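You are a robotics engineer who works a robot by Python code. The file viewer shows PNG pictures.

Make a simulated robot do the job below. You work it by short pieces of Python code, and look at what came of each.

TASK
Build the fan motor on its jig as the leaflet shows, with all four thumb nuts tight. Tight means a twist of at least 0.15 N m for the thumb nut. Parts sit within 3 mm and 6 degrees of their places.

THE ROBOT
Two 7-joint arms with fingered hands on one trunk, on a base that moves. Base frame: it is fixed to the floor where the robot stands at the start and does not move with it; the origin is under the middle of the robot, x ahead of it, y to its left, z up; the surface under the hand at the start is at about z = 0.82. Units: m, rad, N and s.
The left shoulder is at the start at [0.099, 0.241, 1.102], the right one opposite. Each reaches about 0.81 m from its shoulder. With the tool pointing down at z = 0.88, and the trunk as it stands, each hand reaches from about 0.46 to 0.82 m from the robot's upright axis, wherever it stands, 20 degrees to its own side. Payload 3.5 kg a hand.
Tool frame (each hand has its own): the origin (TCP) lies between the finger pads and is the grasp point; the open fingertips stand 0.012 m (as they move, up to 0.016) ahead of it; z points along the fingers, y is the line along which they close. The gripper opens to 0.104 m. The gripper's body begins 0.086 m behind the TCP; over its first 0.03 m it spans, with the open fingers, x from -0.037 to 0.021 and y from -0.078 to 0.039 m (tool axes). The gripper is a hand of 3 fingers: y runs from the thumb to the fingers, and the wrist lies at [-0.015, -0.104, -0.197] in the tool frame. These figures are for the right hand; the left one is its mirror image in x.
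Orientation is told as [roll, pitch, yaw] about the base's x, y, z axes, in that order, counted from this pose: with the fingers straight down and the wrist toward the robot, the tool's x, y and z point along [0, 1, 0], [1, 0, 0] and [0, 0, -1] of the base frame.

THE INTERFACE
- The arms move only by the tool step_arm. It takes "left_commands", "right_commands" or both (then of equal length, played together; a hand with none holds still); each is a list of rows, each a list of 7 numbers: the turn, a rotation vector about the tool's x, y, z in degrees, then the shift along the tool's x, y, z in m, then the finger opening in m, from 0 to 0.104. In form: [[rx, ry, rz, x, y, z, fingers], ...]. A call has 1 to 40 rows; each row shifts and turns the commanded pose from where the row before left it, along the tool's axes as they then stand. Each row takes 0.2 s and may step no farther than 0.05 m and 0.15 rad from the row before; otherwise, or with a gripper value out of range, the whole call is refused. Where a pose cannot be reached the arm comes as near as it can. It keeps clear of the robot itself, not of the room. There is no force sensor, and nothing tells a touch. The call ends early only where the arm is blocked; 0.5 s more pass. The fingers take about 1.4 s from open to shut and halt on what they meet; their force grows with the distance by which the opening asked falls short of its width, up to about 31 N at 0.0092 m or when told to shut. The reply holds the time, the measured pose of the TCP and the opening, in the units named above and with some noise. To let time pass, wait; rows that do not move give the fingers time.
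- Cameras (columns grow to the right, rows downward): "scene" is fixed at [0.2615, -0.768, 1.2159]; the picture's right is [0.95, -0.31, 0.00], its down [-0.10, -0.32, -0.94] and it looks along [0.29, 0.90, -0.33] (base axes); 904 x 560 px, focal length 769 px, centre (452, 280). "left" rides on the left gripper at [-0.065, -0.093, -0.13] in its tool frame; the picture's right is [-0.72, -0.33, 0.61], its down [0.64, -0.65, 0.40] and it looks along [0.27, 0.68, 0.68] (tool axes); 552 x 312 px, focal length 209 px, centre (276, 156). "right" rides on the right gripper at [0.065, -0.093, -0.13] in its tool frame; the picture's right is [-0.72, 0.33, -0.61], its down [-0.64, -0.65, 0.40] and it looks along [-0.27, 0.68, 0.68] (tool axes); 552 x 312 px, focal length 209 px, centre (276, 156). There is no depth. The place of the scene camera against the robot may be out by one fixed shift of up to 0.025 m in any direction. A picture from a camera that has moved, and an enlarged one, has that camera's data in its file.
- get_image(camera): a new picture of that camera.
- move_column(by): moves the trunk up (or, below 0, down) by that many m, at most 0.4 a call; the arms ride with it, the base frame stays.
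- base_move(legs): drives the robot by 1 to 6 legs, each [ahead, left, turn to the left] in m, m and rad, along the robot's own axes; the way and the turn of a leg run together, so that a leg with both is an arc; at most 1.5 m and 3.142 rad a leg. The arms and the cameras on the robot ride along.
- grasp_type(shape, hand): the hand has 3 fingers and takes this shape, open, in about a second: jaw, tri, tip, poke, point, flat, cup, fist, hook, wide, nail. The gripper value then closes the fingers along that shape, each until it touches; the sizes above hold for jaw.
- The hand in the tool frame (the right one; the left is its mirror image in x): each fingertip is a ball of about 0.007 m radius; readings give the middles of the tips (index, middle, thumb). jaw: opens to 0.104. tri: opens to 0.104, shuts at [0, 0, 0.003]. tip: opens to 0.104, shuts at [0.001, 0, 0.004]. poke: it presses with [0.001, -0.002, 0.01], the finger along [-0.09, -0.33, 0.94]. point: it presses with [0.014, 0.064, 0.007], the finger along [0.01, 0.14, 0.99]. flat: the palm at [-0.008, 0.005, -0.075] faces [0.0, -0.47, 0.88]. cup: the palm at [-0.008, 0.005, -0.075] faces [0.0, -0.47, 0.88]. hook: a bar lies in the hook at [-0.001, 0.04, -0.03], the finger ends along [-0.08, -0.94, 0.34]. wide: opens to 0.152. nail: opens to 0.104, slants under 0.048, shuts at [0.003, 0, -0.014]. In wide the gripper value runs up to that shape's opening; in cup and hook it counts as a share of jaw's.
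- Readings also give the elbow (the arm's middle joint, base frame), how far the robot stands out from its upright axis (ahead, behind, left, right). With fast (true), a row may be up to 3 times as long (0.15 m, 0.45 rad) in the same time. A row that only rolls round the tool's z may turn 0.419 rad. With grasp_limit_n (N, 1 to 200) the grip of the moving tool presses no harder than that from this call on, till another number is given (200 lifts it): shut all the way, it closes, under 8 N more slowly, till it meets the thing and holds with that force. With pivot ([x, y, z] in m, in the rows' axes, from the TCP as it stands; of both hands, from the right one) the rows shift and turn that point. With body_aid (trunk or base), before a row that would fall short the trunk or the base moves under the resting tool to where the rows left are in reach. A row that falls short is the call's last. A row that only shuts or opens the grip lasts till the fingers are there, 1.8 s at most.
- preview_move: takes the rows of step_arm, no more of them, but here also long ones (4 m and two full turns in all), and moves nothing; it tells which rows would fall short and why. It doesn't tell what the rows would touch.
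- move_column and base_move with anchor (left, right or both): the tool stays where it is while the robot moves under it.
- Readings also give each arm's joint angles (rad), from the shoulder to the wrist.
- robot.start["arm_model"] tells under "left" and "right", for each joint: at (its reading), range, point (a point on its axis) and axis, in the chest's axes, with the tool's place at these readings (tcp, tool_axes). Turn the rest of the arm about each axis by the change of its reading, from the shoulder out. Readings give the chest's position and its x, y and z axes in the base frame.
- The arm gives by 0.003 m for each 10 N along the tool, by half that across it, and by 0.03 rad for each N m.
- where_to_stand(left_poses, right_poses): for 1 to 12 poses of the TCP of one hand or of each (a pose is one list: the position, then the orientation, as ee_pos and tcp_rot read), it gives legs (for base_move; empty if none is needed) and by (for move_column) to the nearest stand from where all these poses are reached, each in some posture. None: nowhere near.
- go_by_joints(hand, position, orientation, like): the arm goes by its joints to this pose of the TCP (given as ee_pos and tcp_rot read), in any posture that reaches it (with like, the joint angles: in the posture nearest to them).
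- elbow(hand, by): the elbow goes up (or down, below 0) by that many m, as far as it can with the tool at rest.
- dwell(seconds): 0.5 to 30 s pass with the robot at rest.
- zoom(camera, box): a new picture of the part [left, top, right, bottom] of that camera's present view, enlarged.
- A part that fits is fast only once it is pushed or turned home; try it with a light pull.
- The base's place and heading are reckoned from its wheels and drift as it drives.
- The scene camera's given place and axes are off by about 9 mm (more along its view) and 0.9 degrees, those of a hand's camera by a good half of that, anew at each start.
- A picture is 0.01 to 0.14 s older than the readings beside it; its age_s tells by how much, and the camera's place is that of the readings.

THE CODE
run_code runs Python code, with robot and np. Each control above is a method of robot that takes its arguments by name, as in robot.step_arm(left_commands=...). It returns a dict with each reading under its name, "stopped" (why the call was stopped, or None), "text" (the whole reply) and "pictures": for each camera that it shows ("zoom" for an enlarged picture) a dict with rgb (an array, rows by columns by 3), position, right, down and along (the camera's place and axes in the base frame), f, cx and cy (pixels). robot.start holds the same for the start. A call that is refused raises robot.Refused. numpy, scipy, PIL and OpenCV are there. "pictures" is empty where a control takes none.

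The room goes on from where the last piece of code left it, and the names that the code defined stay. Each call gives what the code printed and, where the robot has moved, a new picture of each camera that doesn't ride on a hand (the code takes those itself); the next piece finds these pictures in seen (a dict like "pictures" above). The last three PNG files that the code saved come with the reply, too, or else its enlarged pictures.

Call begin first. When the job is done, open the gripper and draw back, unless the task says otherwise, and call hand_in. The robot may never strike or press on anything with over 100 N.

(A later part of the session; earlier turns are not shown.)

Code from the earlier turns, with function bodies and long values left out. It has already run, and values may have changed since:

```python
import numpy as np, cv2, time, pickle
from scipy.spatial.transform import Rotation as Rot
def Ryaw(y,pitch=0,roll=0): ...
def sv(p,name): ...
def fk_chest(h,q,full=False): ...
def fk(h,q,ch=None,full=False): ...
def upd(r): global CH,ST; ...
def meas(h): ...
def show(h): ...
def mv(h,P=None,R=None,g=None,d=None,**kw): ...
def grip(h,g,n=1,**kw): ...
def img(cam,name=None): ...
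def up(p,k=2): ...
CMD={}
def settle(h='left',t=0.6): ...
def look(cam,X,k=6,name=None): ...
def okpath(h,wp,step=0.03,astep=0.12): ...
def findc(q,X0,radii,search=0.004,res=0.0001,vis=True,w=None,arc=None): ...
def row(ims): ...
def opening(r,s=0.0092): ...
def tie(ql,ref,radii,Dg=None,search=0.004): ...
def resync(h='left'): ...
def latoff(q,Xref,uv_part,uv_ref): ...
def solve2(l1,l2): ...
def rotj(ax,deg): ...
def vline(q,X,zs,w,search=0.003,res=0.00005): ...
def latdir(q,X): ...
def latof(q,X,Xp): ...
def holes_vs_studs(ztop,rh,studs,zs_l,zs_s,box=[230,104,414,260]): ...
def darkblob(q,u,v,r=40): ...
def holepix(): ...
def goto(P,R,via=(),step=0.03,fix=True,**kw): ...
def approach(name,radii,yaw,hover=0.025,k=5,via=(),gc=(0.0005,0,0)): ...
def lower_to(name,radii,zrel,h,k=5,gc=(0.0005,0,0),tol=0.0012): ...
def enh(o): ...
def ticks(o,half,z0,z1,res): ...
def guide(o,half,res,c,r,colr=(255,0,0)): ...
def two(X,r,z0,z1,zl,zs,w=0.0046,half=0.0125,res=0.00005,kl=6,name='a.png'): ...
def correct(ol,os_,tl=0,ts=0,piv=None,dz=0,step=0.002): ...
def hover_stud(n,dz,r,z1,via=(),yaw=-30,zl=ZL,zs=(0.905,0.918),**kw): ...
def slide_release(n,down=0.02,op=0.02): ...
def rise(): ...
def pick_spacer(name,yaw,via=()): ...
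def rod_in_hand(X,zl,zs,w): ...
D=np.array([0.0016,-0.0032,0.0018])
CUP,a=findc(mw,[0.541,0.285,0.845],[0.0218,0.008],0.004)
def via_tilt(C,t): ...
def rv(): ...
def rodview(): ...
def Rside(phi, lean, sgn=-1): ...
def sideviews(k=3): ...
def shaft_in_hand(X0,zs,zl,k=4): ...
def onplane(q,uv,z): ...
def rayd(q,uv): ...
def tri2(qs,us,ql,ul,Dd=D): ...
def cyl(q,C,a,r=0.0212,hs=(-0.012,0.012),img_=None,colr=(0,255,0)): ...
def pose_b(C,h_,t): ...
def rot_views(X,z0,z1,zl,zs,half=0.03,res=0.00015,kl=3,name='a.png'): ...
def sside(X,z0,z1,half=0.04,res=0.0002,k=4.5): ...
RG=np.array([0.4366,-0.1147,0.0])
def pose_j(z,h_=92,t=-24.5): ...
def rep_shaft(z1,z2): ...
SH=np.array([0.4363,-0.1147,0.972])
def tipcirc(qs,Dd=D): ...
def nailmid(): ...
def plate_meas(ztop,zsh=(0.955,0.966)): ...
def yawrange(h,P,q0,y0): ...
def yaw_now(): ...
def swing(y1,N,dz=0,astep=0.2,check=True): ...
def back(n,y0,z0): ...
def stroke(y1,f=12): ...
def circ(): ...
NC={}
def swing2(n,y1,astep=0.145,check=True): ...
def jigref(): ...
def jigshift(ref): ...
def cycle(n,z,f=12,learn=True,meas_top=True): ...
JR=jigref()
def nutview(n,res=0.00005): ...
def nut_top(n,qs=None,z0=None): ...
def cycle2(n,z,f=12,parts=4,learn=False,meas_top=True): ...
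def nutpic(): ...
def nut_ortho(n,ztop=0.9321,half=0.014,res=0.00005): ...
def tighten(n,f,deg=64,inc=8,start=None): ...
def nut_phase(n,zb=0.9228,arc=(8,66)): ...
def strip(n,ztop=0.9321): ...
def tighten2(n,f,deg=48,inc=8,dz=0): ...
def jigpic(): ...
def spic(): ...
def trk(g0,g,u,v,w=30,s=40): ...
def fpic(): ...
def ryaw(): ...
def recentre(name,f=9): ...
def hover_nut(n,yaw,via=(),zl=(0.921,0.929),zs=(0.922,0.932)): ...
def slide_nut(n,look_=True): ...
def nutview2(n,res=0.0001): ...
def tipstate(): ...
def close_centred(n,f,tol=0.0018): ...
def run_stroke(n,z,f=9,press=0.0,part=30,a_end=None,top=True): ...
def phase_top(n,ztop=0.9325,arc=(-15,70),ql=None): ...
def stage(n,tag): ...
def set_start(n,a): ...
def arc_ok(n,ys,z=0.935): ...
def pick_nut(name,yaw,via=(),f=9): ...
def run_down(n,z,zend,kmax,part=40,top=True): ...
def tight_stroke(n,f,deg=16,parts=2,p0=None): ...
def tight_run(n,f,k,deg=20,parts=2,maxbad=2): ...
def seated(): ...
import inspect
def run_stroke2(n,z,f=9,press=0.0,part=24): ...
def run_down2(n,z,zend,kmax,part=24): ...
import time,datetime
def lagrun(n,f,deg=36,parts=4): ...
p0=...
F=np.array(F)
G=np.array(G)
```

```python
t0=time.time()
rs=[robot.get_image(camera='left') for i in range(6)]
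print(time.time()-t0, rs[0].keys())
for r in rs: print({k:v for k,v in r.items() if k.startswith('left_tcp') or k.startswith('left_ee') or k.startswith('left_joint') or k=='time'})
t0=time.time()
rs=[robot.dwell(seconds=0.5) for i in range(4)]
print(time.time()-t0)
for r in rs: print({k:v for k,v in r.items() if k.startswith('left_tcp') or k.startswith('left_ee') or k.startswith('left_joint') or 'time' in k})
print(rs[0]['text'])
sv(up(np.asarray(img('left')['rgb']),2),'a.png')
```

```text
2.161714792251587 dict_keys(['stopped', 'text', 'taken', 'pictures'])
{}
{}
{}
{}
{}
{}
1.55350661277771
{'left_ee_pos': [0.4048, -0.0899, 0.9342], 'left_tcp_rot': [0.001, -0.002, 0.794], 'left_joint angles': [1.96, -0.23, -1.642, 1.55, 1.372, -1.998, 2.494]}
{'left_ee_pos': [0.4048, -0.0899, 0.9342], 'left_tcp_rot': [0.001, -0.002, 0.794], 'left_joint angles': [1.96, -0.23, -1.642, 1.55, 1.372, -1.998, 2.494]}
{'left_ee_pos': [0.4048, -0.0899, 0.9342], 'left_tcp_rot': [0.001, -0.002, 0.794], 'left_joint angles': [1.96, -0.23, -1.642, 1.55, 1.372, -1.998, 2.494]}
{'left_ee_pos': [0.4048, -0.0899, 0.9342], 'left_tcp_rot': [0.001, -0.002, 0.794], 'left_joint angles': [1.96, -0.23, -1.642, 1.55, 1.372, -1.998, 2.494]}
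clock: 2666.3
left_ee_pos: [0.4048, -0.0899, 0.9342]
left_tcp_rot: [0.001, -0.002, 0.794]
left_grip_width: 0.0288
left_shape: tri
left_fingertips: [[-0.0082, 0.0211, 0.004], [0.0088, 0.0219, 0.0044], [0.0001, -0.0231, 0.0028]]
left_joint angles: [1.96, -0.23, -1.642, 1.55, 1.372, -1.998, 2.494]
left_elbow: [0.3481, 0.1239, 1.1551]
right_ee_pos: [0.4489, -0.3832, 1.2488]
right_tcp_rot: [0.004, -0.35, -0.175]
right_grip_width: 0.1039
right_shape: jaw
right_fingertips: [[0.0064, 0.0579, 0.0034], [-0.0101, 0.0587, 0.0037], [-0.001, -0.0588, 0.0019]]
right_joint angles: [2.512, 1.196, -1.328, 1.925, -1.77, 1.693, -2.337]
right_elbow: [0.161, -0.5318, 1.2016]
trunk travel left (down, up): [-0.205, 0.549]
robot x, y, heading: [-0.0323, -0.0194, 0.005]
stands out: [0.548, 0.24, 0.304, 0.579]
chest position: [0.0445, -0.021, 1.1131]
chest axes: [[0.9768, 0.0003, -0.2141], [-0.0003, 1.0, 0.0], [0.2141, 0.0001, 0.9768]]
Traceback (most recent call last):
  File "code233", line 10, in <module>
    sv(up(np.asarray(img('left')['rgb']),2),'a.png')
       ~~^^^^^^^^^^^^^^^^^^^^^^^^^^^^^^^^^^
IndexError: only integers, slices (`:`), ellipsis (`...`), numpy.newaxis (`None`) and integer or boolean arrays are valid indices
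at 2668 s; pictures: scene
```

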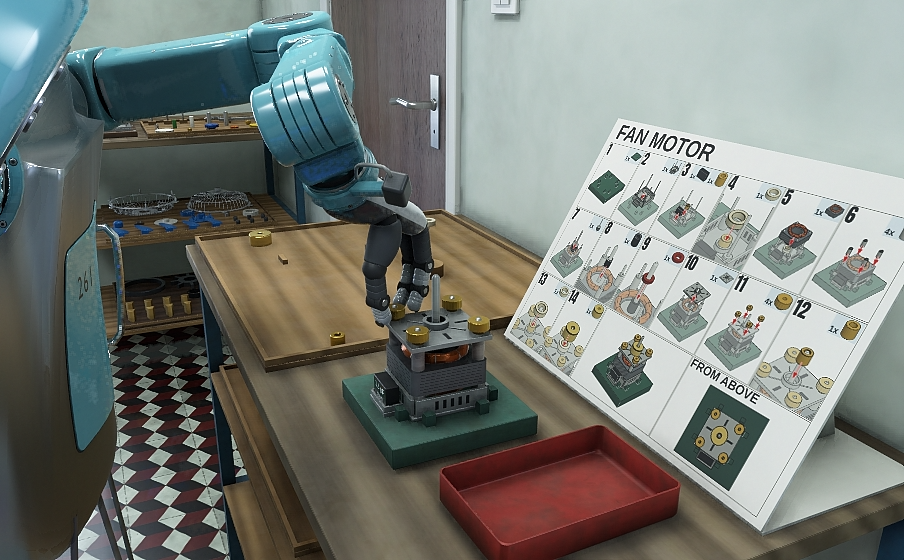

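```python
l0=robot.get_image(camera='left')['pictures']['left']
print({k:v for k,v in l0.items() if k!='rgb'})
sv(up(np.asarray(l0['rgb']),2),'a.png')
```

```text
{'position': array([ 0.3863, -0.2014,  1.0633]), 'right': array([ 0.2847, -0.7354, -0.615 ]), 'down': array([-0.9151, -0.0173, -0.403 ]), 'along': array([ 0.2857,  0.6775, -0.6778]), 'f': 209.2, 'cx': 276.0, 'cy': 156.0, 'age_s': 0.106}
Traceback (most recent call last):
  File "code234", line 3, in <module>
    sv(up(np.asarray(l0['rgb']),2),'a.png')
       ~~^^^^^^^^^^^^^^^^^^^^^^^^^
IndexError: only integers, slices (`:`), ellipsis (`...`), numpy.newaxis (`None`) and integer or boolean arrays are valid indices
at 2668 s; pictures: none, as the robot has not moved
```

```python
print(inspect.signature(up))
from PIL import Image
Image.fromarray(cv2.resize(np.asarray(l0['rgb']).astype(np.uint8),None,fx=2,fy=2,interpolation=cv2.INTER_CUBIC)).save('a.png')
```

```text
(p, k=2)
at 2668 s; pictures: a.png
```

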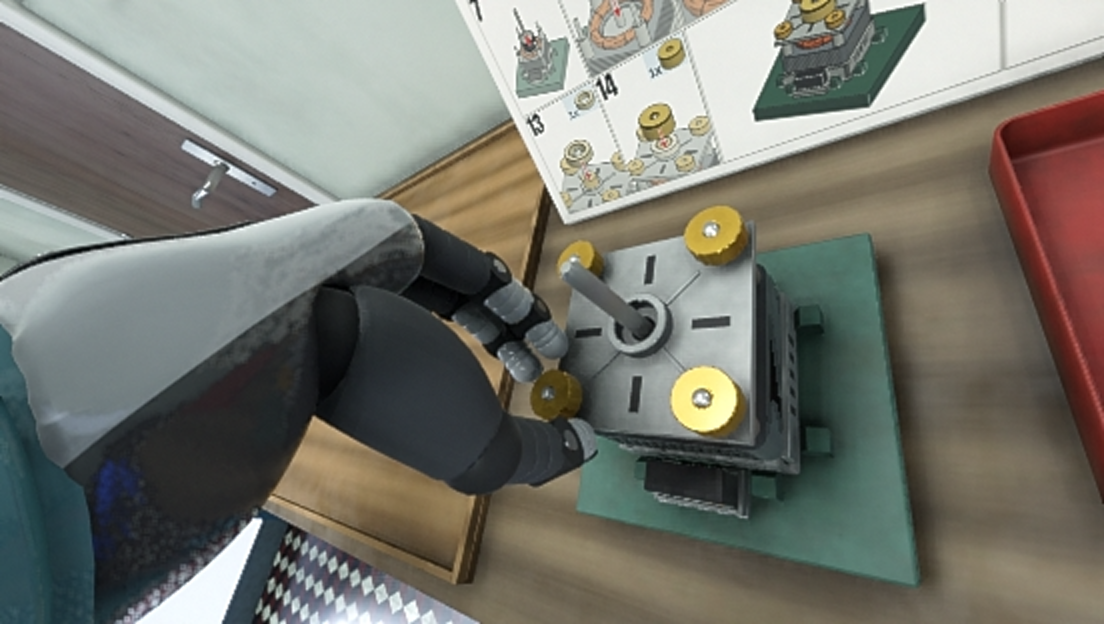

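```python
def lpic():
    return robot.get_image(camera='left')['pictures']['left']
def posediff(qa,qb,dbg=False):
    """small rotation (deg, base axes) and shift of the TCP region between two hand-camera pictures, from the fixed background"""
    ga=cv2.cvtColor(np.asarray(qa['rgb']).astype(np.uint8),cv2.COLOR_RGB2GRAY); gb=cv2.cvtColor(np.asarray(qb['rgb']).astype(np.uint8),cv2.COLOR_RGB2GRAY)
    ga=cv2.equalizeHist(ga); gb=cv2.equalizeHist(gb)
    M=np.full(ga.shape,255,np.uint8)
    cv2.fillPoly(M,[np.array([[0,125],[60,108],[175,90],[215,100],[300,150],[310,235],[240,256],[160,222],[135,262],[45,312],[0,312]])],0)
    Rc=np.array([qa['right'],qa['down'],qa['along']]); C=np.array(qa['position'])
    def pr(X):
        v=(np.asarray(X)-C)@Rc.T; return np.c_[276+qa['f']*v[:,0]/v[:,2],156+qa['f']*v[:,1]/v[:,2]]
    th=np.linspace(0,2*np.pi,16); mot=np.array([[SH[0]+0.075*np.cos(t),SH[1]+0.075*np.sin(t),z] for t in th for z in (0.85,0.94)]+[list(SH)])
    cv2.fillConvexPoly(M,cv2.convexHull(pr(mot).astype(np.int32)),0); M[:8]=0; M[-8:]=0; M[:,:8]=0; M[:,-8:]=0
    p=cv2.goodFeaturesToTrack(ga,400,0.02,6,mask=M)
    q,st,er=cv2.calcOpticalFlowPyrLK(ga,gb,p,None,winSize=(15,15),maxLevel=1,criteria=(3,50,0.001))
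    p=p[st[:,0]==1,0].astype(float); q=q[st[:,0]==1,0].astype(float)
    r=np.c_[(p+0.5-[276,156])/qa['f'],np.ones(len(p))]@Rc
    t=(0.825-C[2])/np.minimum(r[:,2],-1e-6); X=C+r*t[:,None]
    on=(X[:,0]>0.27)&(X[:,0]<0.95)&(X[:,1]<0.68)&(X[:,1]>-0.8)
    tl=np.where(r[:,0]>0.05,(0.62-C[0]+0.35*(C[2]-0.82))/np.maximum(r[:,0]-0.35*r[:,2],1e-6),9); Xl=C+r*tl[:,None]; lf=(Xl[:,2]>0.82)&(Xl[:,2]<1.1)&(Xl[:,1]<0.08)&(Xl[:,1]>-0.45)
    t=np.where(lf,tl,np.where(on,t,np.minimum(-C[2]/np.minimum(r[:,2],-1e-6),2.0))); X=C+r*t[:,None]; P0=meas('left')[0]
    def model(x):
        dR=Rot.from_rotvec(x[:3]).as_matrix(); v=((X-P0-x[3:])@dR+P0-C)@Rc.T; return np.c_[276+qa['f']*v[:,0]/v[:,2],156+qa['f']*v[:,1]/v[:,2]]-0.5
    from scipy.optimize import least_squares
    s=least_squares(lambda x:(model(x)-q).ravel(),np.zeros(6),loss='cauchy',f_scale=0.08,x_scale=1e-3)
    return np.degrees(s.x[:3]),s.x[3:]*1000,len(p),np.median(np.abs(s.fun))
def picstroke(n,f,deg=36,parts=6):
    a0,a1,N0,N1=NC[n]; ims=[]; th=[]; c0=None
    if f: c0=close_centred(n,f,tol=0.0015)
    ims.append(lpic())
    for i in range(1,parts+1):
        swing2(n,a0-deg*i/parts,check=False); s=tipstate(); ims.append(lpic()); th.append(round(float(s[1])*1000,1))
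        if f and (ST['stopped'] or abs(s[0])>0.006 or abs(s[1])>0.0055 or s[2]<0.0225): break
    grip('left',0.029); ims.append(lpic()); swing2(n,a0+1,check=False); swing2(n,a0,check=False); settle(t=0.5)
    return ims,th,c0
G1,th,c0=picstroke('A',20); F1,_,_=picstroke('A',0); F2,_,_=picstroke('A',0)
print(th)
for i in range(len(G1)-1):
    a=posediff(F1[i],G1[i]); b=posediff(F1[i],F2[i]); print(i,'grip',a[0].round(3),a[1].round(2),a[2],round(a[3],2),'| free',b[0].round(3),b[1].round(2))
a=posediff(G1[-1],G1[-2]); print('release',a)
Image.fromarray(np.asarray(G1[3]['rgb']).astype(np.uint8)).save('a.png')
```

```text
[regrip [ 1.8 -0.6]][-2.6, -2.6, -1.3, -2.2, -2.2, -1.9]
0 grip [-0.336  0.425  0.09 ] [ 0.71 -0.13 -0.14] 142 0.07 | free [ 0.028  0.223 -0.032] [-0.89  0.36  0.37]
1 grip [-0.369  0.093 -0.163] [ 0.    0.77 -1.06] 127 0.05 | free [-0.044 -0.048  0.349] [-0.25  0.93 -0.3 ]
2 grip [-0.305  0.042  0.617] [-1.05  1.07 -1.19] 115 0.06 | free [-0.389  0.045  0.071] [-0.18  0.74 -0.43]
3 grip [-0.057  0.307 -0.319] [-1.47  1.5  -0.92] 130 0.05 | free [-0.398  0.214 -0.402] [-0.81  0.07 -0.59]
4 grip [-0.014  0.066 -0.084] [-1.73  1.08 -0.9 ] 130 0.04 | free [-0.385  0.267  0.01 ] [-0.35  0.72 -0.61]
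5 grip [0.24  0.009 0.279] [-1.47  1.58 -1.07] 147 0.04 | free [ 0.073 -0.058  0.229] [-0.36  1.44 -0.31]
6 grip [0.257 0.078 0.162] [-0.93  0.97 -1.22] 151 0.04 | free [-0.054  0.094 -0.309] [ 1.71  0.97 -0.59]
release (array([ 0.0268, -0.023 ,  0.4224]), array([-1.4125,  0.651 , -0.2633]), 151, np.float64(0.036639858483169974))
at 2693 s; pictures: scene, a.png
```

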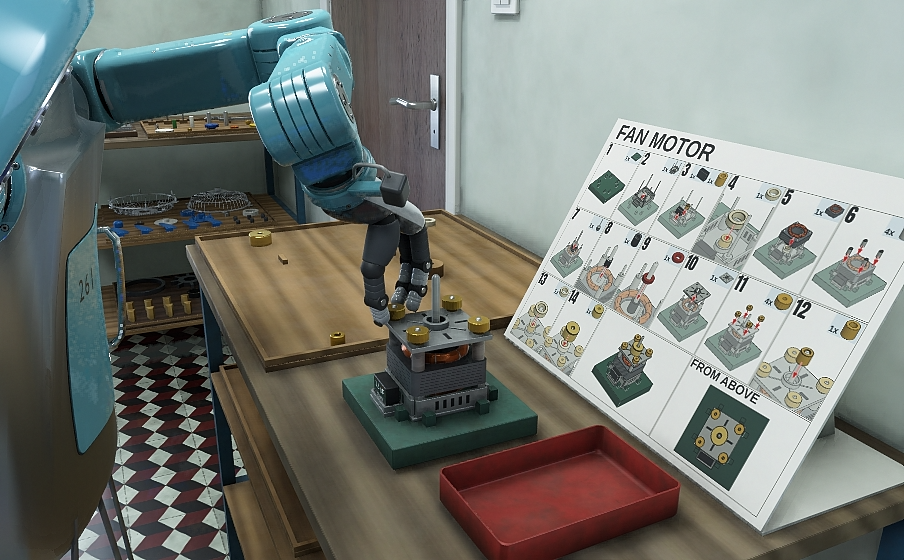

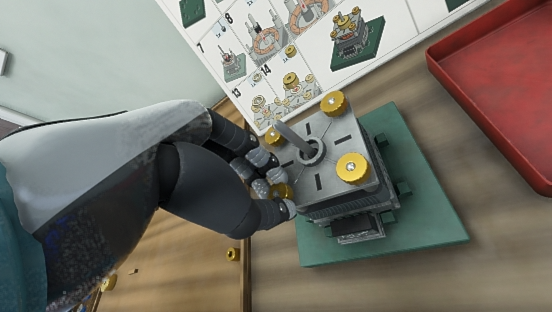

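```python
q0=lpic()
for g in (0.033,0.029,0.033,0.029):
    grip('left',g); q1=lpic(); a=posediff(q1,q0); print(g,a[0].round(3),a[1].round(2),round(ryaw()-yaw_now(),2)); q0=q1
for i in range(2):
    robot.dwell(seconds=0.5); q1=lpic(); a=posediff(q1,q0); print('dwell',a[0].round(3),a[1].round(2)); q0=q1
a=posediff(F1[-1],F1[-2]); print('free release',a[0].round(3),a[1].round(2))
a=posediff(F2[-1],F2[-2]); print('free release',a[0].round(3),a[1].round(2))
```

```text
0.033 [-0.013  0.008 -0.006] [0.06 0.08 0.06] -0.45
0.029 [ 0.002 -0.001  0.007] [ 0.03  0.04 -0.01] -0.45
0.033 [-0.001 -0.    -0.   ] [ 0.04  0.02 -0.05] -0.45
0.029 [-0.007  0.007 -0.004] [-0.01 -0.01  0.01] -0.45
dwell [-0.002 -0.001  0.004] [ 0.03 -0.   -0.03]
dwell [-0.007  0.006 -0.001] [ 0.04  0.03 -0.01]
free release [-0.013 -0.009  0.655] [0.28 0.33 0.05]
free release [-0.046  0.027  0.21 ] [0.34 0.18 0.52]
at 2697 s; pictures: scene
```

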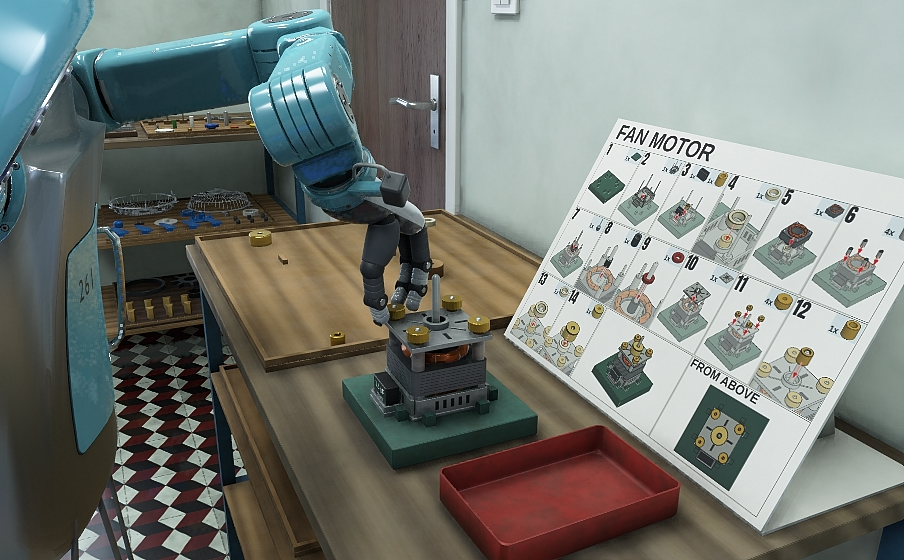

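```python
def torq(n,f,deg,parts=3,wait=0.8):
    a0,a1,N0,N1=NC[n]; th=[]; c0=np.zeros(3)
    if f: c0=close_centred(n,f,tol=0.0015)
    for i in range(1,parts+1):
        swing2(n,a0-deg*i/parts,check=False); s=tipstate(); th.append(round(float(s[1])*1000,1))
        if f and (ST['stopped'] or abs(s[0])>0.006 or abs(s[1])>0.0055 or s[2]<0.0225): break
    settle(t=wait); qa=lpic(); s=tipstate(); settle(t=0.5); qa2=lpic()
    grip('left',0.029 if f else 0.033); settle(t=0.5); qb=lpic()
    if not f: grip('left',0.029)
    a=posediff(qb,qa); b=posediff(qb,qa2)
    swing2(n,a0+1,check=False); swing2(n,a0,check=False); settle(t=0.5)
    if f: N0[:2]+=0.3*(Ryaw(a0)@c0)[:2]; N1[:2]+=0.3*(Ryaw(a0)@c0)[:2]
    print('f',f,'deg',deg,'thumb',th,round(s[1]*1000,1),'spring',a[0].round(3),a[1].round(2),'later %.3f'%b[0][2],'Nm %.3f'%(np.radians(a[0][2])/0.03))
    return np.radians(a[0][2])/0.03
torq('A',0,18)
for d in (18,18,27,27,36): torq('A',20,d)
```

```text
f 0 deg 18 thumb [-0.1, -0.1, -0.1] -0.1 spring [0.002 0.001 0.003] [-0.06 -0.07  0.04] later 0.002 Nm 0.002
[regrip [-1.5  0.3]]f 20 deg 18 thumb [-0.3, -2.2, -0.6] 0.7 spring [ 0.046  0.017 -0.053] [-1.18  0.4  -0.11] later -0.034 Nm -0.031
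[regrip [-1.5 -0.4]][regrip [ 1.7 -0.3]]f 20 deg 18 thumb [-0.9, -3.2, -3.2] -1.5 spring [-0.077 -0.018  0.043] [-0.7  -1.88 -0.15] later 0.089 Nm 0.025
f 20 deg 27 thumb [-2.9, -3.7, -3.7] 2.0 spring [-0.117 -0.04   0.131] [-0.88 -1.24 -0.35] later 0.147 Nm 0.076
f 20 deg 27 thumb [-2.3, 0.3, -1.0] -1.0 spring [0.057 0.134 0.038] [-1.43  0.35 -0.81] later 0.052 Nm 0.022
[regrip [-1.8  0.3]]f 20 deg 36 thumb [-1.7, -1.7, -1.9] -1.0 spring [-0.018 -0.041  0.268] [-0.2  -0.44  0.15] later 0.319 Nm 0.156
at 2767 s; pictures: scene
```

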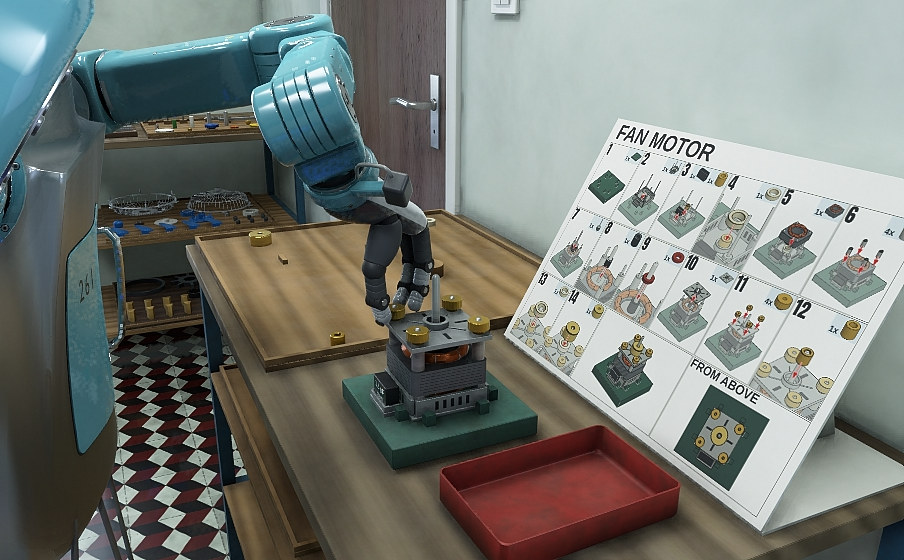

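```python
am=robot.start['arm_model']['left']
print(am)
def torq2(n,f,deg,parts=3,wait=0.5):
    a0,a1,N0,N1=NC[n]; th=[]; c0=np.zeros(3)
    if f: c0=close_centred(n,f,tol=0.0015)
    for i in range(1,parts+1):
        swing2(n,a0-deg*i/parts,check=False); s=tipstate(); th.append(round(float(s[1])*1000,1))
        if f and (ST['stopped'] or abs(s[0])>0.006 or abs(s[1])>0.0055 or s[2]<0.0225): break
    j0=np.array(ST['left_joint angles'])
    settle(t=wait); qa=lpic(); s=tipstate(); j1=np.array(ST['left_joint angles']); ch1=np.array(ST['chest position'])
    grip('left',0.029 if f else 0.033); settle(t=0.5); qb=lpic(); j2=np.array(ST['left_joint angles'])
    if not f: grip('left',0.029)
    a=posediff(qb,qa)
    swing2(n,a0+1,check=False); swing2(n,a0,check=False); settle(t=0.5)
    if f: N0[:2]+=0.3*(Ryaw(a0)@c0)[:2]; N1[:2]+=0.3*(Ryaw(a0)@c0)[:2]
    print('f',f,'deg',deg,'thumb',th,round(s[1]*1000,1),'spring',a[0].round(3),a[1].round(2),'dq0',((j0-j2)*1000).round(),'dq',((j1-j2)*1000).round())
    return a,j0,j1,j2
L=[torq2('A',0,27)]+[torq2('A',20,d) for d in (27,27,36,36)]
```

```text
{'at': [1.45072, 1.13656, -0.3194, 2.119, 1.40185, -2.0101, 0.70354], 'range': [[-1.15192, 2.96706], [-0.40143, 2.56563], [-2.56563, 2.56563], [0.03491, 2.51327], [-2.86234, 2.86234], [-2.00713, 2.00713], [-3.00197, 3.00197]], 'point': [[0.02, 0.1735, 0.0], [0.02, 0.2405, 0.0], [0.0578, 0.3226, -0.0046], [0.1574, 0.5103, 0.0109], [0.1843, 0.4784, 0.0947], [0.2072, 0.3676, 0.2464], [0.2492, 0.3676, 0.2109]], 'axis': [[0.0, -1.0, 0.0], [0.1198, 0.0, 0.9928], [-0.4176, -0.9072, 0.0504], [0.8175, -0.3994, -0.4149], [-0.1208, 0.5855, -0.8016], [-0.4177, -0.7626, -0.494], [-0.7636, 0.0, 0.6456]], 'slides': [False, False, False, False, False, False, False], 'tcp': [0.3527, 0.3525, 0.0772],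 'tool_axes': [[0.0, 1.0, 0.0], [0.9752, 0.0, 0.2213], [0.2213, 0.0, -0.9752]]}
f 0 deg 27 thumb [0.5, 0.5, 0.5] 0.5 spring [ 0.001 -0.002  0.008] [0.12 0.02 0.12] dq0 [ 2.  0.  0. -2.  0.  0.  0.] dq [2. 0. 0. 0. 0. 0. 0.]
f 20 deg 27 thumb [-2.3] -2.3 spring [-0.067  0.059 -0.128] [ 0.05 -0.85 -0.24] dq0 [0. 0. 0. 2. 0. 1. 2.] dq [ 0.  0.  0.  2. -2.  1.  0.]
f 20 deg 27 thumb [-2.5, -3.0, -0.5] -0.5 spring [0.021 0.058 0.122] [-1.83  1.1  -0.12] dq0 [ 0.  0.  0.  4.  4. -3.  5.] dq [ 0.  0.  0.  4.  4. -3.  3.]
f 20 deg 36 thumb [-3.7, -4.7, -0.9] 6.3 spring [0.082 0.001 0.263] [-1.18  1.34 -0.34] dq0 [ 2.  0. -2.  5.  0. -6. 10.] dq [ 2.  2. -2.  3.  2. -6.  5.]
f 20 deg 36 thumb [-2.8] -2.4 spring [ 0.063 -0.037 -0.069] [ 0.08 -0.51 -0.07] dq0 [ 0. -2.  0. -2. -3.  0. -1.] dq [ 0. -2.  0. -2. -2.  0. -1.]
at 2806 s; pictures: scene
```

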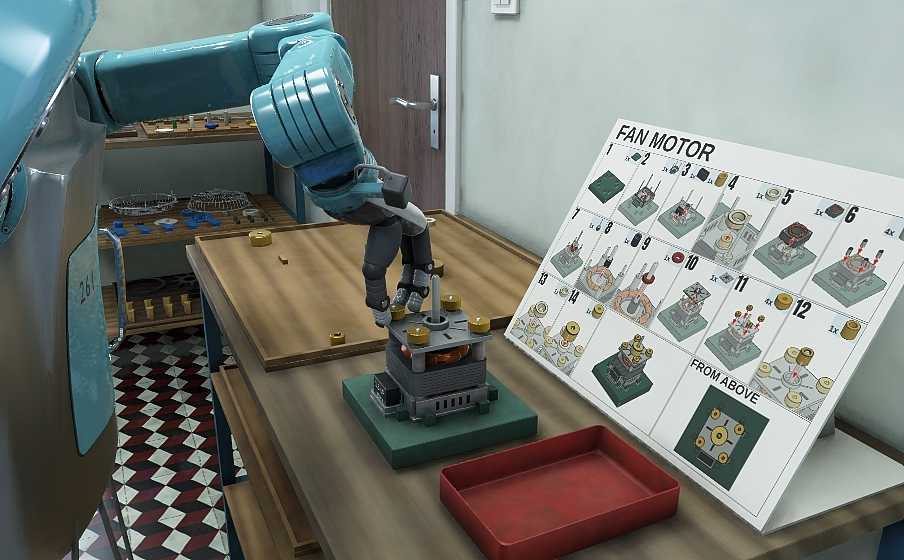

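```python
print(seated(),jigshift(JR),phase_top('A')[:2],p0[:2])
mv('left',d=[0,0,0.075],quiet=True,step=0.01); settle(t=0.5); show('left')
print('CUP',CUP,'RG',RG if not callable(RG) else 'fn')
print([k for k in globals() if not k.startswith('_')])
q=look('scene',np.r_[CUP[:2],0.85],5)
sv(q['rgb'],'a.png')
```

```text
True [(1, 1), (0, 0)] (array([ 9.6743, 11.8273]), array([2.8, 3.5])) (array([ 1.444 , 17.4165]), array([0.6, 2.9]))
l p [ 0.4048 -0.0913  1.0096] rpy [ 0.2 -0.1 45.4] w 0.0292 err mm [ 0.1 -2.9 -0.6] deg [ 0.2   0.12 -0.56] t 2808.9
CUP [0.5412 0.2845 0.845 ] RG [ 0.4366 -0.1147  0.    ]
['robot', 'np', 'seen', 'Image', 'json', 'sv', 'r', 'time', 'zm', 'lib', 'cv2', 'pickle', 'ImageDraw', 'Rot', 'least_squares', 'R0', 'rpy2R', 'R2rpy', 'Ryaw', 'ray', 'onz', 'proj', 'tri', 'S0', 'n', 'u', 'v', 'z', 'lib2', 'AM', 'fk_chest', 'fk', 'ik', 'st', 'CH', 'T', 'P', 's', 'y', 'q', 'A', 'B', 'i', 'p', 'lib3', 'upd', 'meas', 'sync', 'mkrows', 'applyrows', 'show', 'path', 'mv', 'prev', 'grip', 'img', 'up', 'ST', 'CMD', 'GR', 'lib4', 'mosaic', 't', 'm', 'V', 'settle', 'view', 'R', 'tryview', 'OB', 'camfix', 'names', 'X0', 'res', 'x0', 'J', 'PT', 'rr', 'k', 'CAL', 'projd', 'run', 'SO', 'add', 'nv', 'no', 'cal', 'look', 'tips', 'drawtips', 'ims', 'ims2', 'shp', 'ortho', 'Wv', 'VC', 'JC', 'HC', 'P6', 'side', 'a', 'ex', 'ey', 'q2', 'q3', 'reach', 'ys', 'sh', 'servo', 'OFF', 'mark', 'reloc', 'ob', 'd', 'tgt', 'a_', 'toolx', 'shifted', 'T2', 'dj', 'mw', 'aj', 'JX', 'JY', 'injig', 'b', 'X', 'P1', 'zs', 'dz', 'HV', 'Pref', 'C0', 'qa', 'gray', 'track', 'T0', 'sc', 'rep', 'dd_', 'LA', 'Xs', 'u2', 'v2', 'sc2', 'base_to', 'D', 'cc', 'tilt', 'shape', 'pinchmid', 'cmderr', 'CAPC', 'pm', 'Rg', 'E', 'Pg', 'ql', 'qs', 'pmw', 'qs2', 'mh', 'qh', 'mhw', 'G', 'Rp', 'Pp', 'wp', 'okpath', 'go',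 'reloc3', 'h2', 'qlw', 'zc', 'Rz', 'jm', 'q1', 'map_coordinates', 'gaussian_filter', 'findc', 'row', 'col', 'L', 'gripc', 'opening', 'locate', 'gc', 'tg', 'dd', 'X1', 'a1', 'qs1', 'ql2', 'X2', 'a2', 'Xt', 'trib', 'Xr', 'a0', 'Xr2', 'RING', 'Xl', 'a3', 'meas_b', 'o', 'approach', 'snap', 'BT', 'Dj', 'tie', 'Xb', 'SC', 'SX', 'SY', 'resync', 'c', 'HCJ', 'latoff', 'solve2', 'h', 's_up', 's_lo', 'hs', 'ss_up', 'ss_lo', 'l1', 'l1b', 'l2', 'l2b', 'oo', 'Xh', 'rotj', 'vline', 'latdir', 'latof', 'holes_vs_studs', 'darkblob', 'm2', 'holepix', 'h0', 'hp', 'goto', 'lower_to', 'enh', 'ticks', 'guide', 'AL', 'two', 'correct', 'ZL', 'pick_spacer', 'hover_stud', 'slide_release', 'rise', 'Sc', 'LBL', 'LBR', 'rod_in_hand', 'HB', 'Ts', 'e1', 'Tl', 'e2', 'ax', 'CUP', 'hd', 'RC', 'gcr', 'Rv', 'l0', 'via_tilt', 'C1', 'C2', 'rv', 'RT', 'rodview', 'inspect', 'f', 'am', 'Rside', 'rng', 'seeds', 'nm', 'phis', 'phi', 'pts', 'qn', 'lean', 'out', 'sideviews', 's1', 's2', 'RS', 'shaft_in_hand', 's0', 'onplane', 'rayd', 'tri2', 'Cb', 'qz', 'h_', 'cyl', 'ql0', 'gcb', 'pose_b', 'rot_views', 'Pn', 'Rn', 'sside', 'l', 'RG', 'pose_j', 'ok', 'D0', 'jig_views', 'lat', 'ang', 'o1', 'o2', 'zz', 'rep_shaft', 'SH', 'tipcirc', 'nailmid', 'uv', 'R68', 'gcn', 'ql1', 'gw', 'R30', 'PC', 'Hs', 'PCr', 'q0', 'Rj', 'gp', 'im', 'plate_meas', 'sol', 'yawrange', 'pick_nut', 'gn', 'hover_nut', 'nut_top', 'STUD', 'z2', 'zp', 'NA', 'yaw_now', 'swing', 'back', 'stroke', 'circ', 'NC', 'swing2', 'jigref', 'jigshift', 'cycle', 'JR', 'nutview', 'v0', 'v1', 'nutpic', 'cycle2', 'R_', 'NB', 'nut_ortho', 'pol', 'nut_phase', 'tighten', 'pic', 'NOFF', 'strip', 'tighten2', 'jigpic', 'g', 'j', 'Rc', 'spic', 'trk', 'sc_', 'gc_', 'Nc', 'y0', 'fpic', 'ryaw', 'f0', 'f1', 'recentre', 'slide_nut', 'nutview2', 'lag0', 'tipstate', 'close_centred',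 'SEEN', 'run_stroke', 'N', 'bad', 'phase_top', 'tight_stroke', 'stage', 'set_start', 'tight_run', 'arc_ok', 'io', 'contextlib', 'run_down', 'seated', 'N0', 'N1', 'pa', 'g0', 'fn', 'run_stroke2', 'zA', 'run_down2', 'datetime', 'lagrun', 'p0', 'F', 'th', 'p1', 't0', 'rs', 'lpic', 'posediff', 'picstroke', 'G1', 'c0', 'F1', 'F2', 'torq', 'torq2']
at 2809 s; pictures: scene, a.png
```

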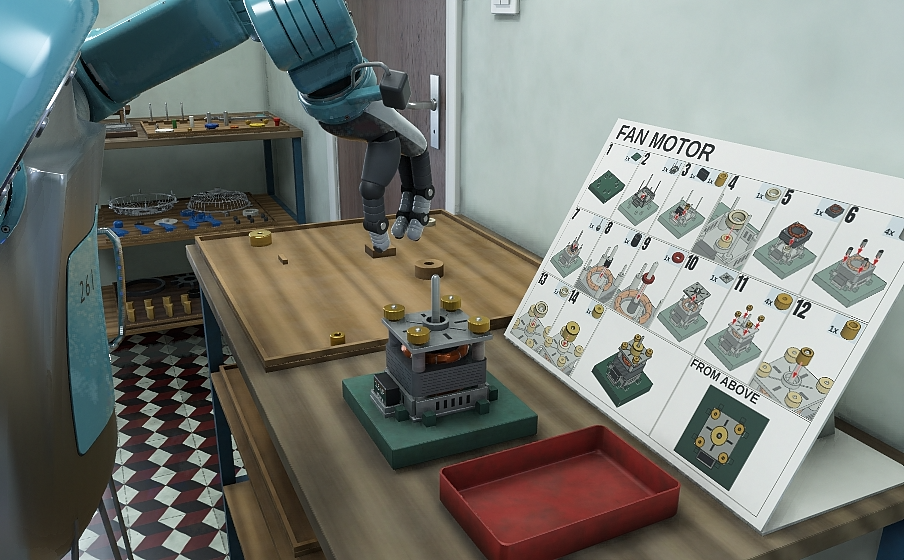

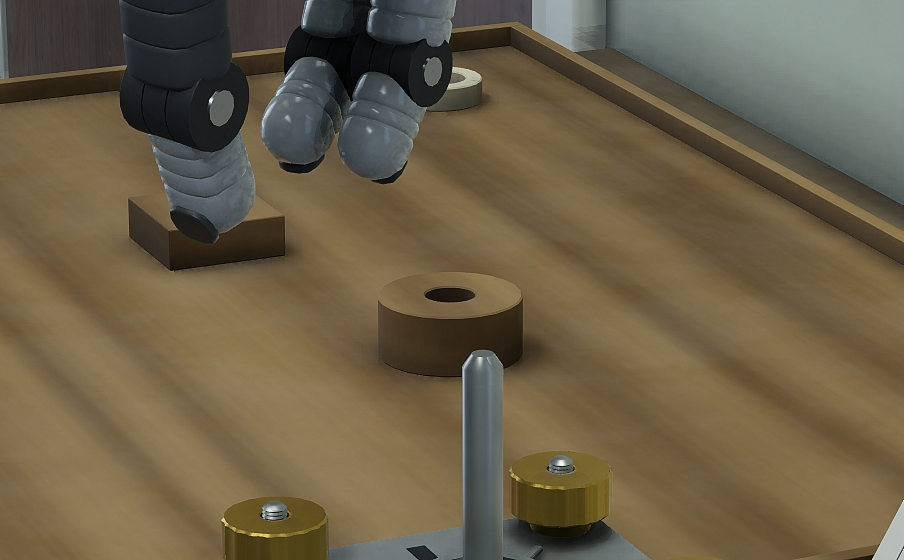

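```python
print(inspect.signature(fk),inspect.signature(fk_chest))
Rg=Ryaw(20); grip('left',0.07)
Pc=CUP+D-Rg@np.array([0,-0.008,0])+[0,0,-0.002]
goto(Pc+[0,0,0.05],Rg,via=[(np.array([0.42,-0.02,1.02]),Ryaw(40)),(np.array([0.52,0.25,1.0]),Rg)],fix=False)
goto(Pc+[0,0,0.02],Rg,step=0.01)
ql=look('left',CUP+D,3); X,a=findc(ql,CUP+D,[0.0213],0.006); P,R=meas('left'); print('cup in tool',(R.T@(X-P)*1000).round(1))
sv(row([ql['rgb'],a]),'a.png')
```

```text
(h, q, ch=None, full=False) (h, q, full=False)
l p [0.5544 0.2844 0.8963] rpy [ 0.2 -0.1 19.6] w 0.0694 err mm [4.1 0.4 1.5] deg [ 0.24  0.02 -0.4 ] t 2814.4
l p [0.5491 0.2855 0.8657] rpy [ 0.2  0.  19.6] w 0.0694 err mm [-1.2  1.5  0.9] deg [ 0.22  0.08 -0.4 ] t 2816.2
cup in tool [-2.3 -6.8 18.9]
at 2816 s; pictures: scene, a.png
```

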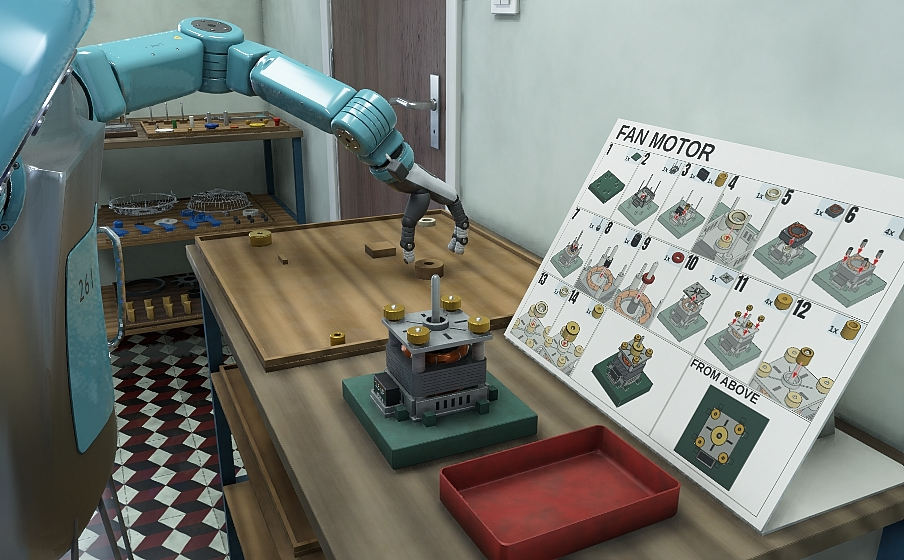

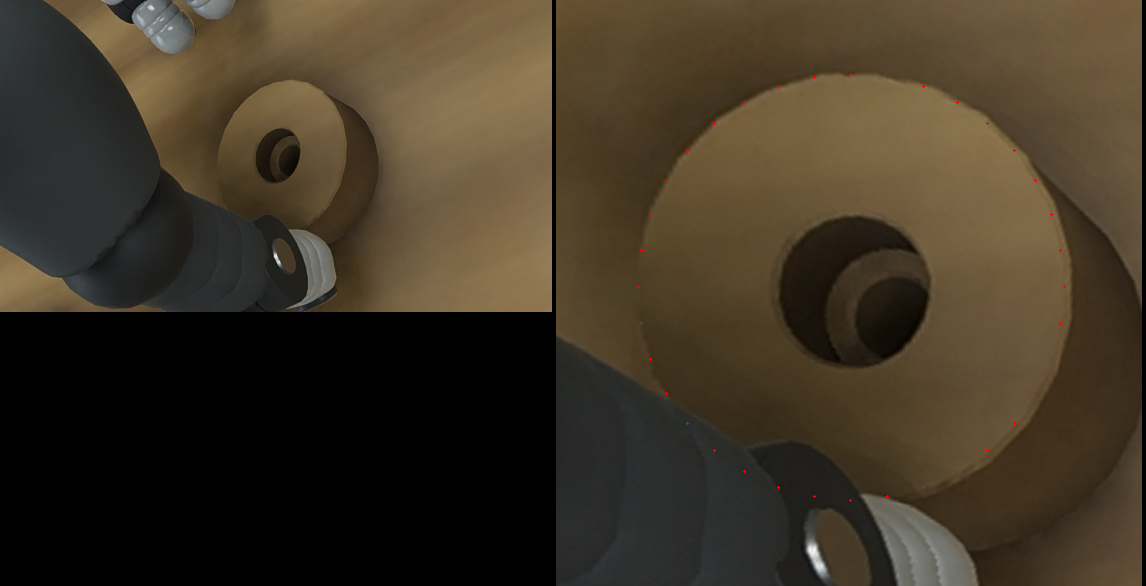

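```python
mv('left',d=Rg@np.array([-0.002,0.001,0.0]),quiet=True); mv('left',d=[0,0,-0.0195],step=0.006,quiet=True); settle(t=0.5); show('left')
PC0=CMD['left'][0].copy()
EX=[]
def release_meas(gopen):
    settle(t=0.8); qa=lpic(); t1=np.array(ST['left_fingertips']); j1=np.array(ST['left_joint angles']); ch=np.array(ST['chest axes']); cp=np.array(ST['chest position']); P,R=meas('left')
    grip('left',gopen); settle(t=0.8); qb=lpic(); j2=np.array(ST['left_joint angles']); t2=np.array(ST['left_fingertips'])
    a=posediff(qb,qa); Rr=CMD['left'][1]
    e=dict(rot=a[0],tr=a[1],j1=j1,j2=j2,t1=t1,t2=t2,ch=ch,cp=cp,P=P,R=Rr.copy(),dch=np.array(ST['chest axes'])-ch,qa=qa,qb=qb)
    return e
def tell(e): print('tool: tr',(e['R'].T@e['tr']).round(2),'rot',(e['R'].T@e['rot']).round(3),'dq',((e['j1']-e['j2'])*1000).round(),'tips',(e['t1']*1000).round(1).tolist())
def push(d,f=10,g=0.048,gopen=0.07):
    grip('left',g,grasp_limit_n=f)
    if np.any(d): mv('left',d=CMD['left'][1]@np.array(d),step=0.001,quiet=True)
    e=release_meas(gopen); e['d']=d; e['f']=f; EX.append(e); print(f,d,end=' '); tell(e)
    if np.any(d): mv('left',PC0,CMD['left'][1],quiet=True); settle(t=0.5)
push([0,0,0],5); push([0,0,0],10); push([0.003,0,0]); push([-0.003,0,0]); push([0,0,-0.002]); push([0,0,0.002])
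sv(row([EX[1]['qa']['rgb'],look('scene',CUP+[0,0,0.01],6)['rgb'][130:442,200:700]]),'a.png')
```

```text
l p [0.5523 0.2822 0.8462] rpy [ 0.2 -0.1 19.6] w 0.0694 err mm [ 0.4 -0.3  0.9] deg [ 0.24  0.02 -0.4 ] t 2818.3
5 [0, 0, 0] tool: tr [-1.01 -1.64  0.11] rot [-0.006  0.029  0.009] dq [0. 0. 0. 3. 2. 0. 2.] tips [[-8.7, 31.0, 4.1], [8.7, 30.6, 3.8], [-0.6, -34.1, 2.2]]
10 [0, 0, 0] tool: tr [-0.67 -1.25 -0.  ] rot [0.076 0.021 0.031] dq [0. 0. 0. 3. 0. 0. 2.] tips [[-7.9, 31.5, 3.5], [9.1, 31.3, 4.1], [-0.3, -33.0, 3.4]]
10 [0.003, 0, 0] tool: tr [ 0.57 -0.61  2.14] rot [0.461 0.235 0.132] dq [ 0. -2.  0.  3.  0. -2.  5.] tips [[-8.0, 30.9, 3.5], [9.4, 31.0, 4.1], [-0.9, -32.7, 3.1]]
10 [-0.003, 0, 0] tool: tr [ 0.76 -0.25  0.65] rot [0.324 0.158 0.083] dq [ 0.  0.  0.  1.  0. -2.  0.] tips [[-8.7, 30.6, 3.4], [9.1, 31.2, 4.0], [0.3, -31.3, 2.1]]
10 [0, 0, -0.002] tool: tr [-0.51 -0.81  0.  ] rot [-0.059 -0.012  0.011] dq [ 0.  0.  0.  1. -2. -2.  2.] tips [[-10.0, 30.6, 3.6], [8.6, 31.1, 3.8], [-0.6, -31.8, 2.9]]
10 [0, 0, 0.002] tool: tr [ 0.75 -0.17  0.66] rot [ 0.043  0.062 -0.013] dq [-1.  0.  0.  2.  0.  0.  0.] tips [[-9.0, 31.1, 3.6], [8.8, 30.5, 4.6], [-0.5, -32.0, 2.4]]
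at 2850 s; pictures: scene, a.png
```

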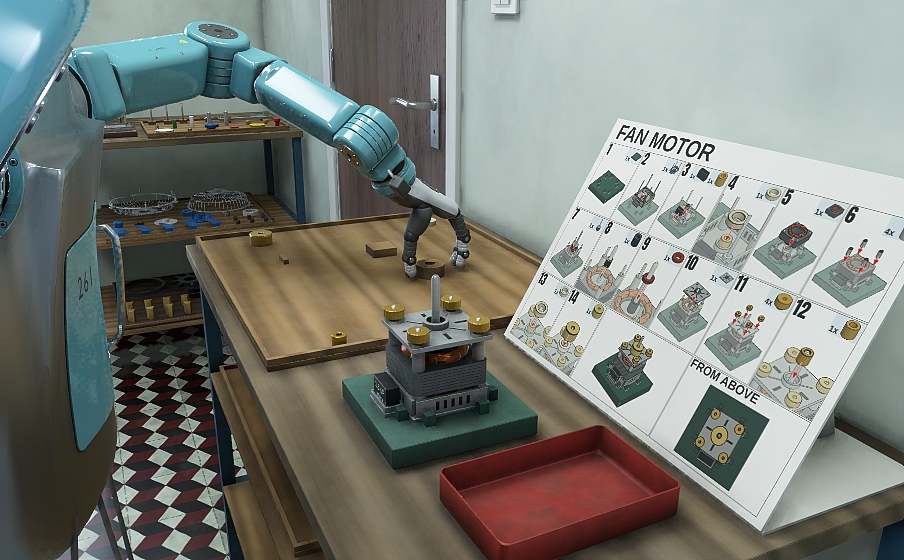

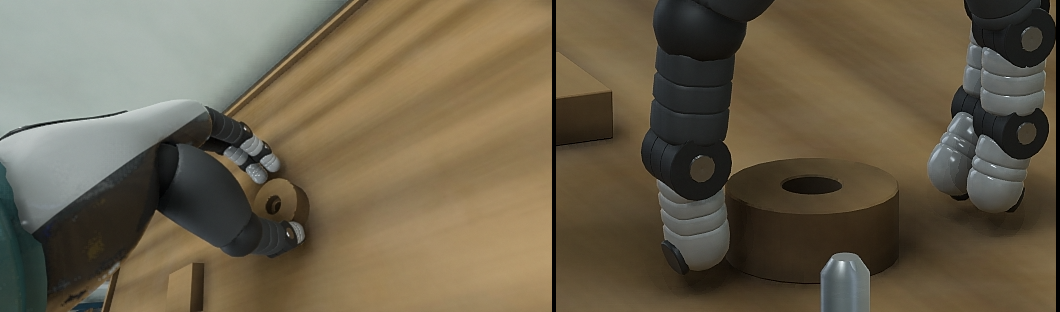

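```python
mv('left',d=[0,0,0.05],step=0.01,quiet=True); settle(t=0.5)
def jac(q,ch,cp,pt=None):
    """6x7 Jacobian (base axes) at the TCP or at pt"""
    am=robot.start['arm_model']['left']; Rm=np.eye(3); tm=np.zeros(3); axs=[]; pts=[]
    for i in range(7):
        a=Rm@np.array(am['axis'][i]); p=Rm@np.array(am['point'][i])+tm; axs.append(a); pts.append(p)
        Ri=Rot.from_rotvec(a/np.linalg.norm(a)*(q[i]-am['at'][i])).as_matrix(); Rm=Ri@Rm; tm=Ri@(tm-p)+p
    tcp=Rm@np.array(am['tcp'])+tm; C=np.array(ch).T; cp=np.array(cp)
    Rt=C@Rm@np.array(am['tool_axes']).T
    if pt is not None: tcp=tcp+C.T@Rt@np.array(pt)
    J=np.array([np.r_[C@np.cross(a,tcp-p),C@a] for a,p in zip(axs,pts)]).T
    return J,C@tcp+cp,Rt
S=robot.start
J0,p_,Rt=jac(S['left_joint angles'],S['chest axes'],S['chest position']); print(p_,S['left_ee_pos'])
Jt=np.r_[Rt.T@J0[:3],Rt.T@J0[3:]]; print((Jt**2).round(3))
for y in (-60,-80,-100):
    print(y,okpath('left',[(CUP+D+[0,0,0.06],Ryaw(-20)),(CUP+D+[0,0,0.06],Ryaw(y)),(CUP+D,Ryaw(y))],0.03,0.12)[0])
```

```text
[0.4416 0.353  1.1032] [0.4411, 0.3524, 1.1038]
[[0.    0.103 0.002 0.018 0.019 0.02  0.001]
 [0.    0.011 0.    0.01  0.016 0.021 0.   ]
 [0.117 0.001 0.07  0.001 0.003 0.008 0.   ]
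 [1.    0.    0.822 0.16  0.342 0.582 0.   ]
 [0.    0.113 0.157 0.497 0.087 0.267 0.362]
 [0.    0.887 0.02  0.342 0.571 0.151 0.638]]
-60 True
-80 True
-100 True
at 2852 s; pictures: scene
```

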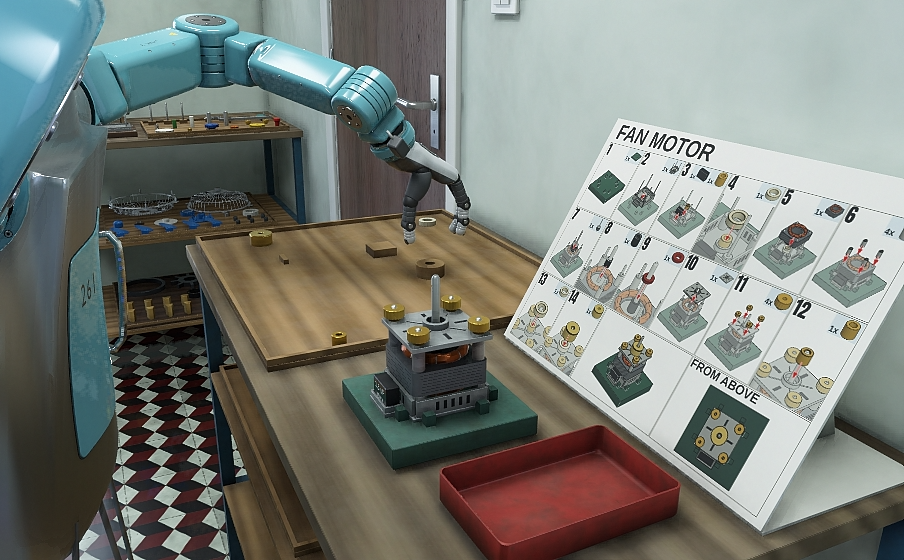

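```python
Rg=Ryaw(-80)
goto(CUP+D+[0,0,0.05],Rg,via=[(CUP+D+[0,0,0.06],Ryaw(-20))],fix=False)
goto(CUP+D+[0,0,0.02],Rg,step=0.01)
ql=look('left',CUP+D,3); X,a=findc(ql,CUP+D,[0.0217],0.006); P,R=meas('left'); print('cup in tool',(R.T@(X-P)*1000).round(1))
mv('left',d=np.r_[(X-P)[:2],0],quiet=True); mv('left',d=[0,0,0.8462-P[2]],step=0.006,quiet=True); settle(t=0.5); show('left')
grip('left',0.06); PC0=CMD['left'][0].copy(); EX=[]
def push2(d,tw=0,f=15,g=0.0,gopen=0.06):
    R0_=CMD['left'][1].copy(); grip('left',g,grasp_limit_n=f)
    if np.any(d) or tw: mv('left',d=R0_@np.array(d),R=R0_@Rot.from_rotvec([0,0,np.radians(tw)]).as_matrix(),step=0.001,quiet=True)
    e=release_meas(gopen); e['d']=d; e['f']=f; e['tw']=tw; EX.append(e); print(f,d,tw,end=' '); tell(e)
    if np.any(d) or tw: mv('left',PC0,R0_,quiet=True); settle(t=0.5)
push2([0,0,0]); push2([0.003,0,0]); push2([-0.003,0,0]); push2([0,0.003,0]); push2([0,-0.003,0]); push2([0,0,-0.003]); push2([0,0,0.002])
sv(row([EX[1]['qa']['rgb'],look('scene',CUP+[0,0,0.01],6)['rgb'][130:442,200:700]]),'a.png')
```

```text
l p [0.5436 0.2805 0.8957] rpy [  0.2   0.1 -80.7] w 0.0715 err mm [ 0.8 -0.8 -1.1] deg [ 0.09 -0.16 -0.67] t 2856.1
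l p [0.5426 0.2824 0.868 ] rpy [  0.2   0.1 -80.7] w 0.0715 err mm [-0.2  1.1  1.2] deg [ 0.09 -0.16 -0.67] t 2857.5
cup in tool [ 0.   0.1 21.2]
l p [0.543  0.2838 0.8464] rpy [  0.2   0.1 -80.7] w 0.0715 err mm [0.1 2.6 1.4] deg [ 0.09 -0.16 -0.67] t 2859.5
15 [0, 0, 0] 0 tool: tr [ 0.26  0.09 -0.01] rot [-0.06   0.046 -0.091] dq [0. 0. 0. 0. 0. 2. 2.] tips [[-8.7, 22.8, 3.8], [8.9, 25.0, 4.1], [-1.0, -27.3, 3.2]]
15 [0.003, 0, 0] 0 tool: tr [-2.72  0.44 -0.  ] rot [-0.038 -0.309  0.037] dq [-2.  2.  0.  6.  2.  0.  3.] tips [[-8.8, 22.6, 4.6], [8.5, 23.7, 4.0], [-1.3, -27.3, 2.5]]
15 [-0.003, 0, 0] 0 tool: tr [1.91 0.35 0.2 ] rot [-0.046  0.122 -0.243] dq [ 0.  0.  0. -2.  0.  4.  3.] tips [[-7.9, 23.2, 4.2], [8.7, 25.6, 4.2], [0.4, -25.8, 3.1]]
15 [0, 0.003, 0] 0 tool: tr [-0.33 -2.77 -0.33] rot [ 0.141 -0.038 -0.184] dq [ 2.  2. -2.  0. -1. -2.  2.] tips [[-8.2, 22.6, 4.3], [8.9, 24.1, 3.6], [0.8, -26.5, 3.1]]
15 [0, -0.003, 0] 0 tool: tr [-0.7  2.   0. ] rot [-0.194 -0.021 -0.128] dq [0. 0. 0. 1. 2. 3. 3.] tips [[-9.1, 23.8, 4.5], [9.1, 23.9, 3.9], [-1.1, -25.6, 2.7]]
15 [0, 0, -0.003] 0 tool: tr [-0.77 -1.82  1.88] rot [-0.045 -0.016 -0.11 ] dq [-3.  0.  0.  2.  0.  3.  0.] tips [[-8.7, 22.8, 4.2], [9.4, 23.6, 4.2], [-0.9, -25.1, 2.5]]
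15 [0, 0, 0.002] 0 tool: tr [-0.05  1.   -1.95] rot [-0.035  0.014 -0.13 ] dq [4. 2. 0. 2. 0. 0. 4.] tips [[-10.3, 22.0, 4.1], [8.5, 23.5, 3.9], [-0.9, -27.4, 2.9]]
at 2905 s; pictures: scene, a.png
```

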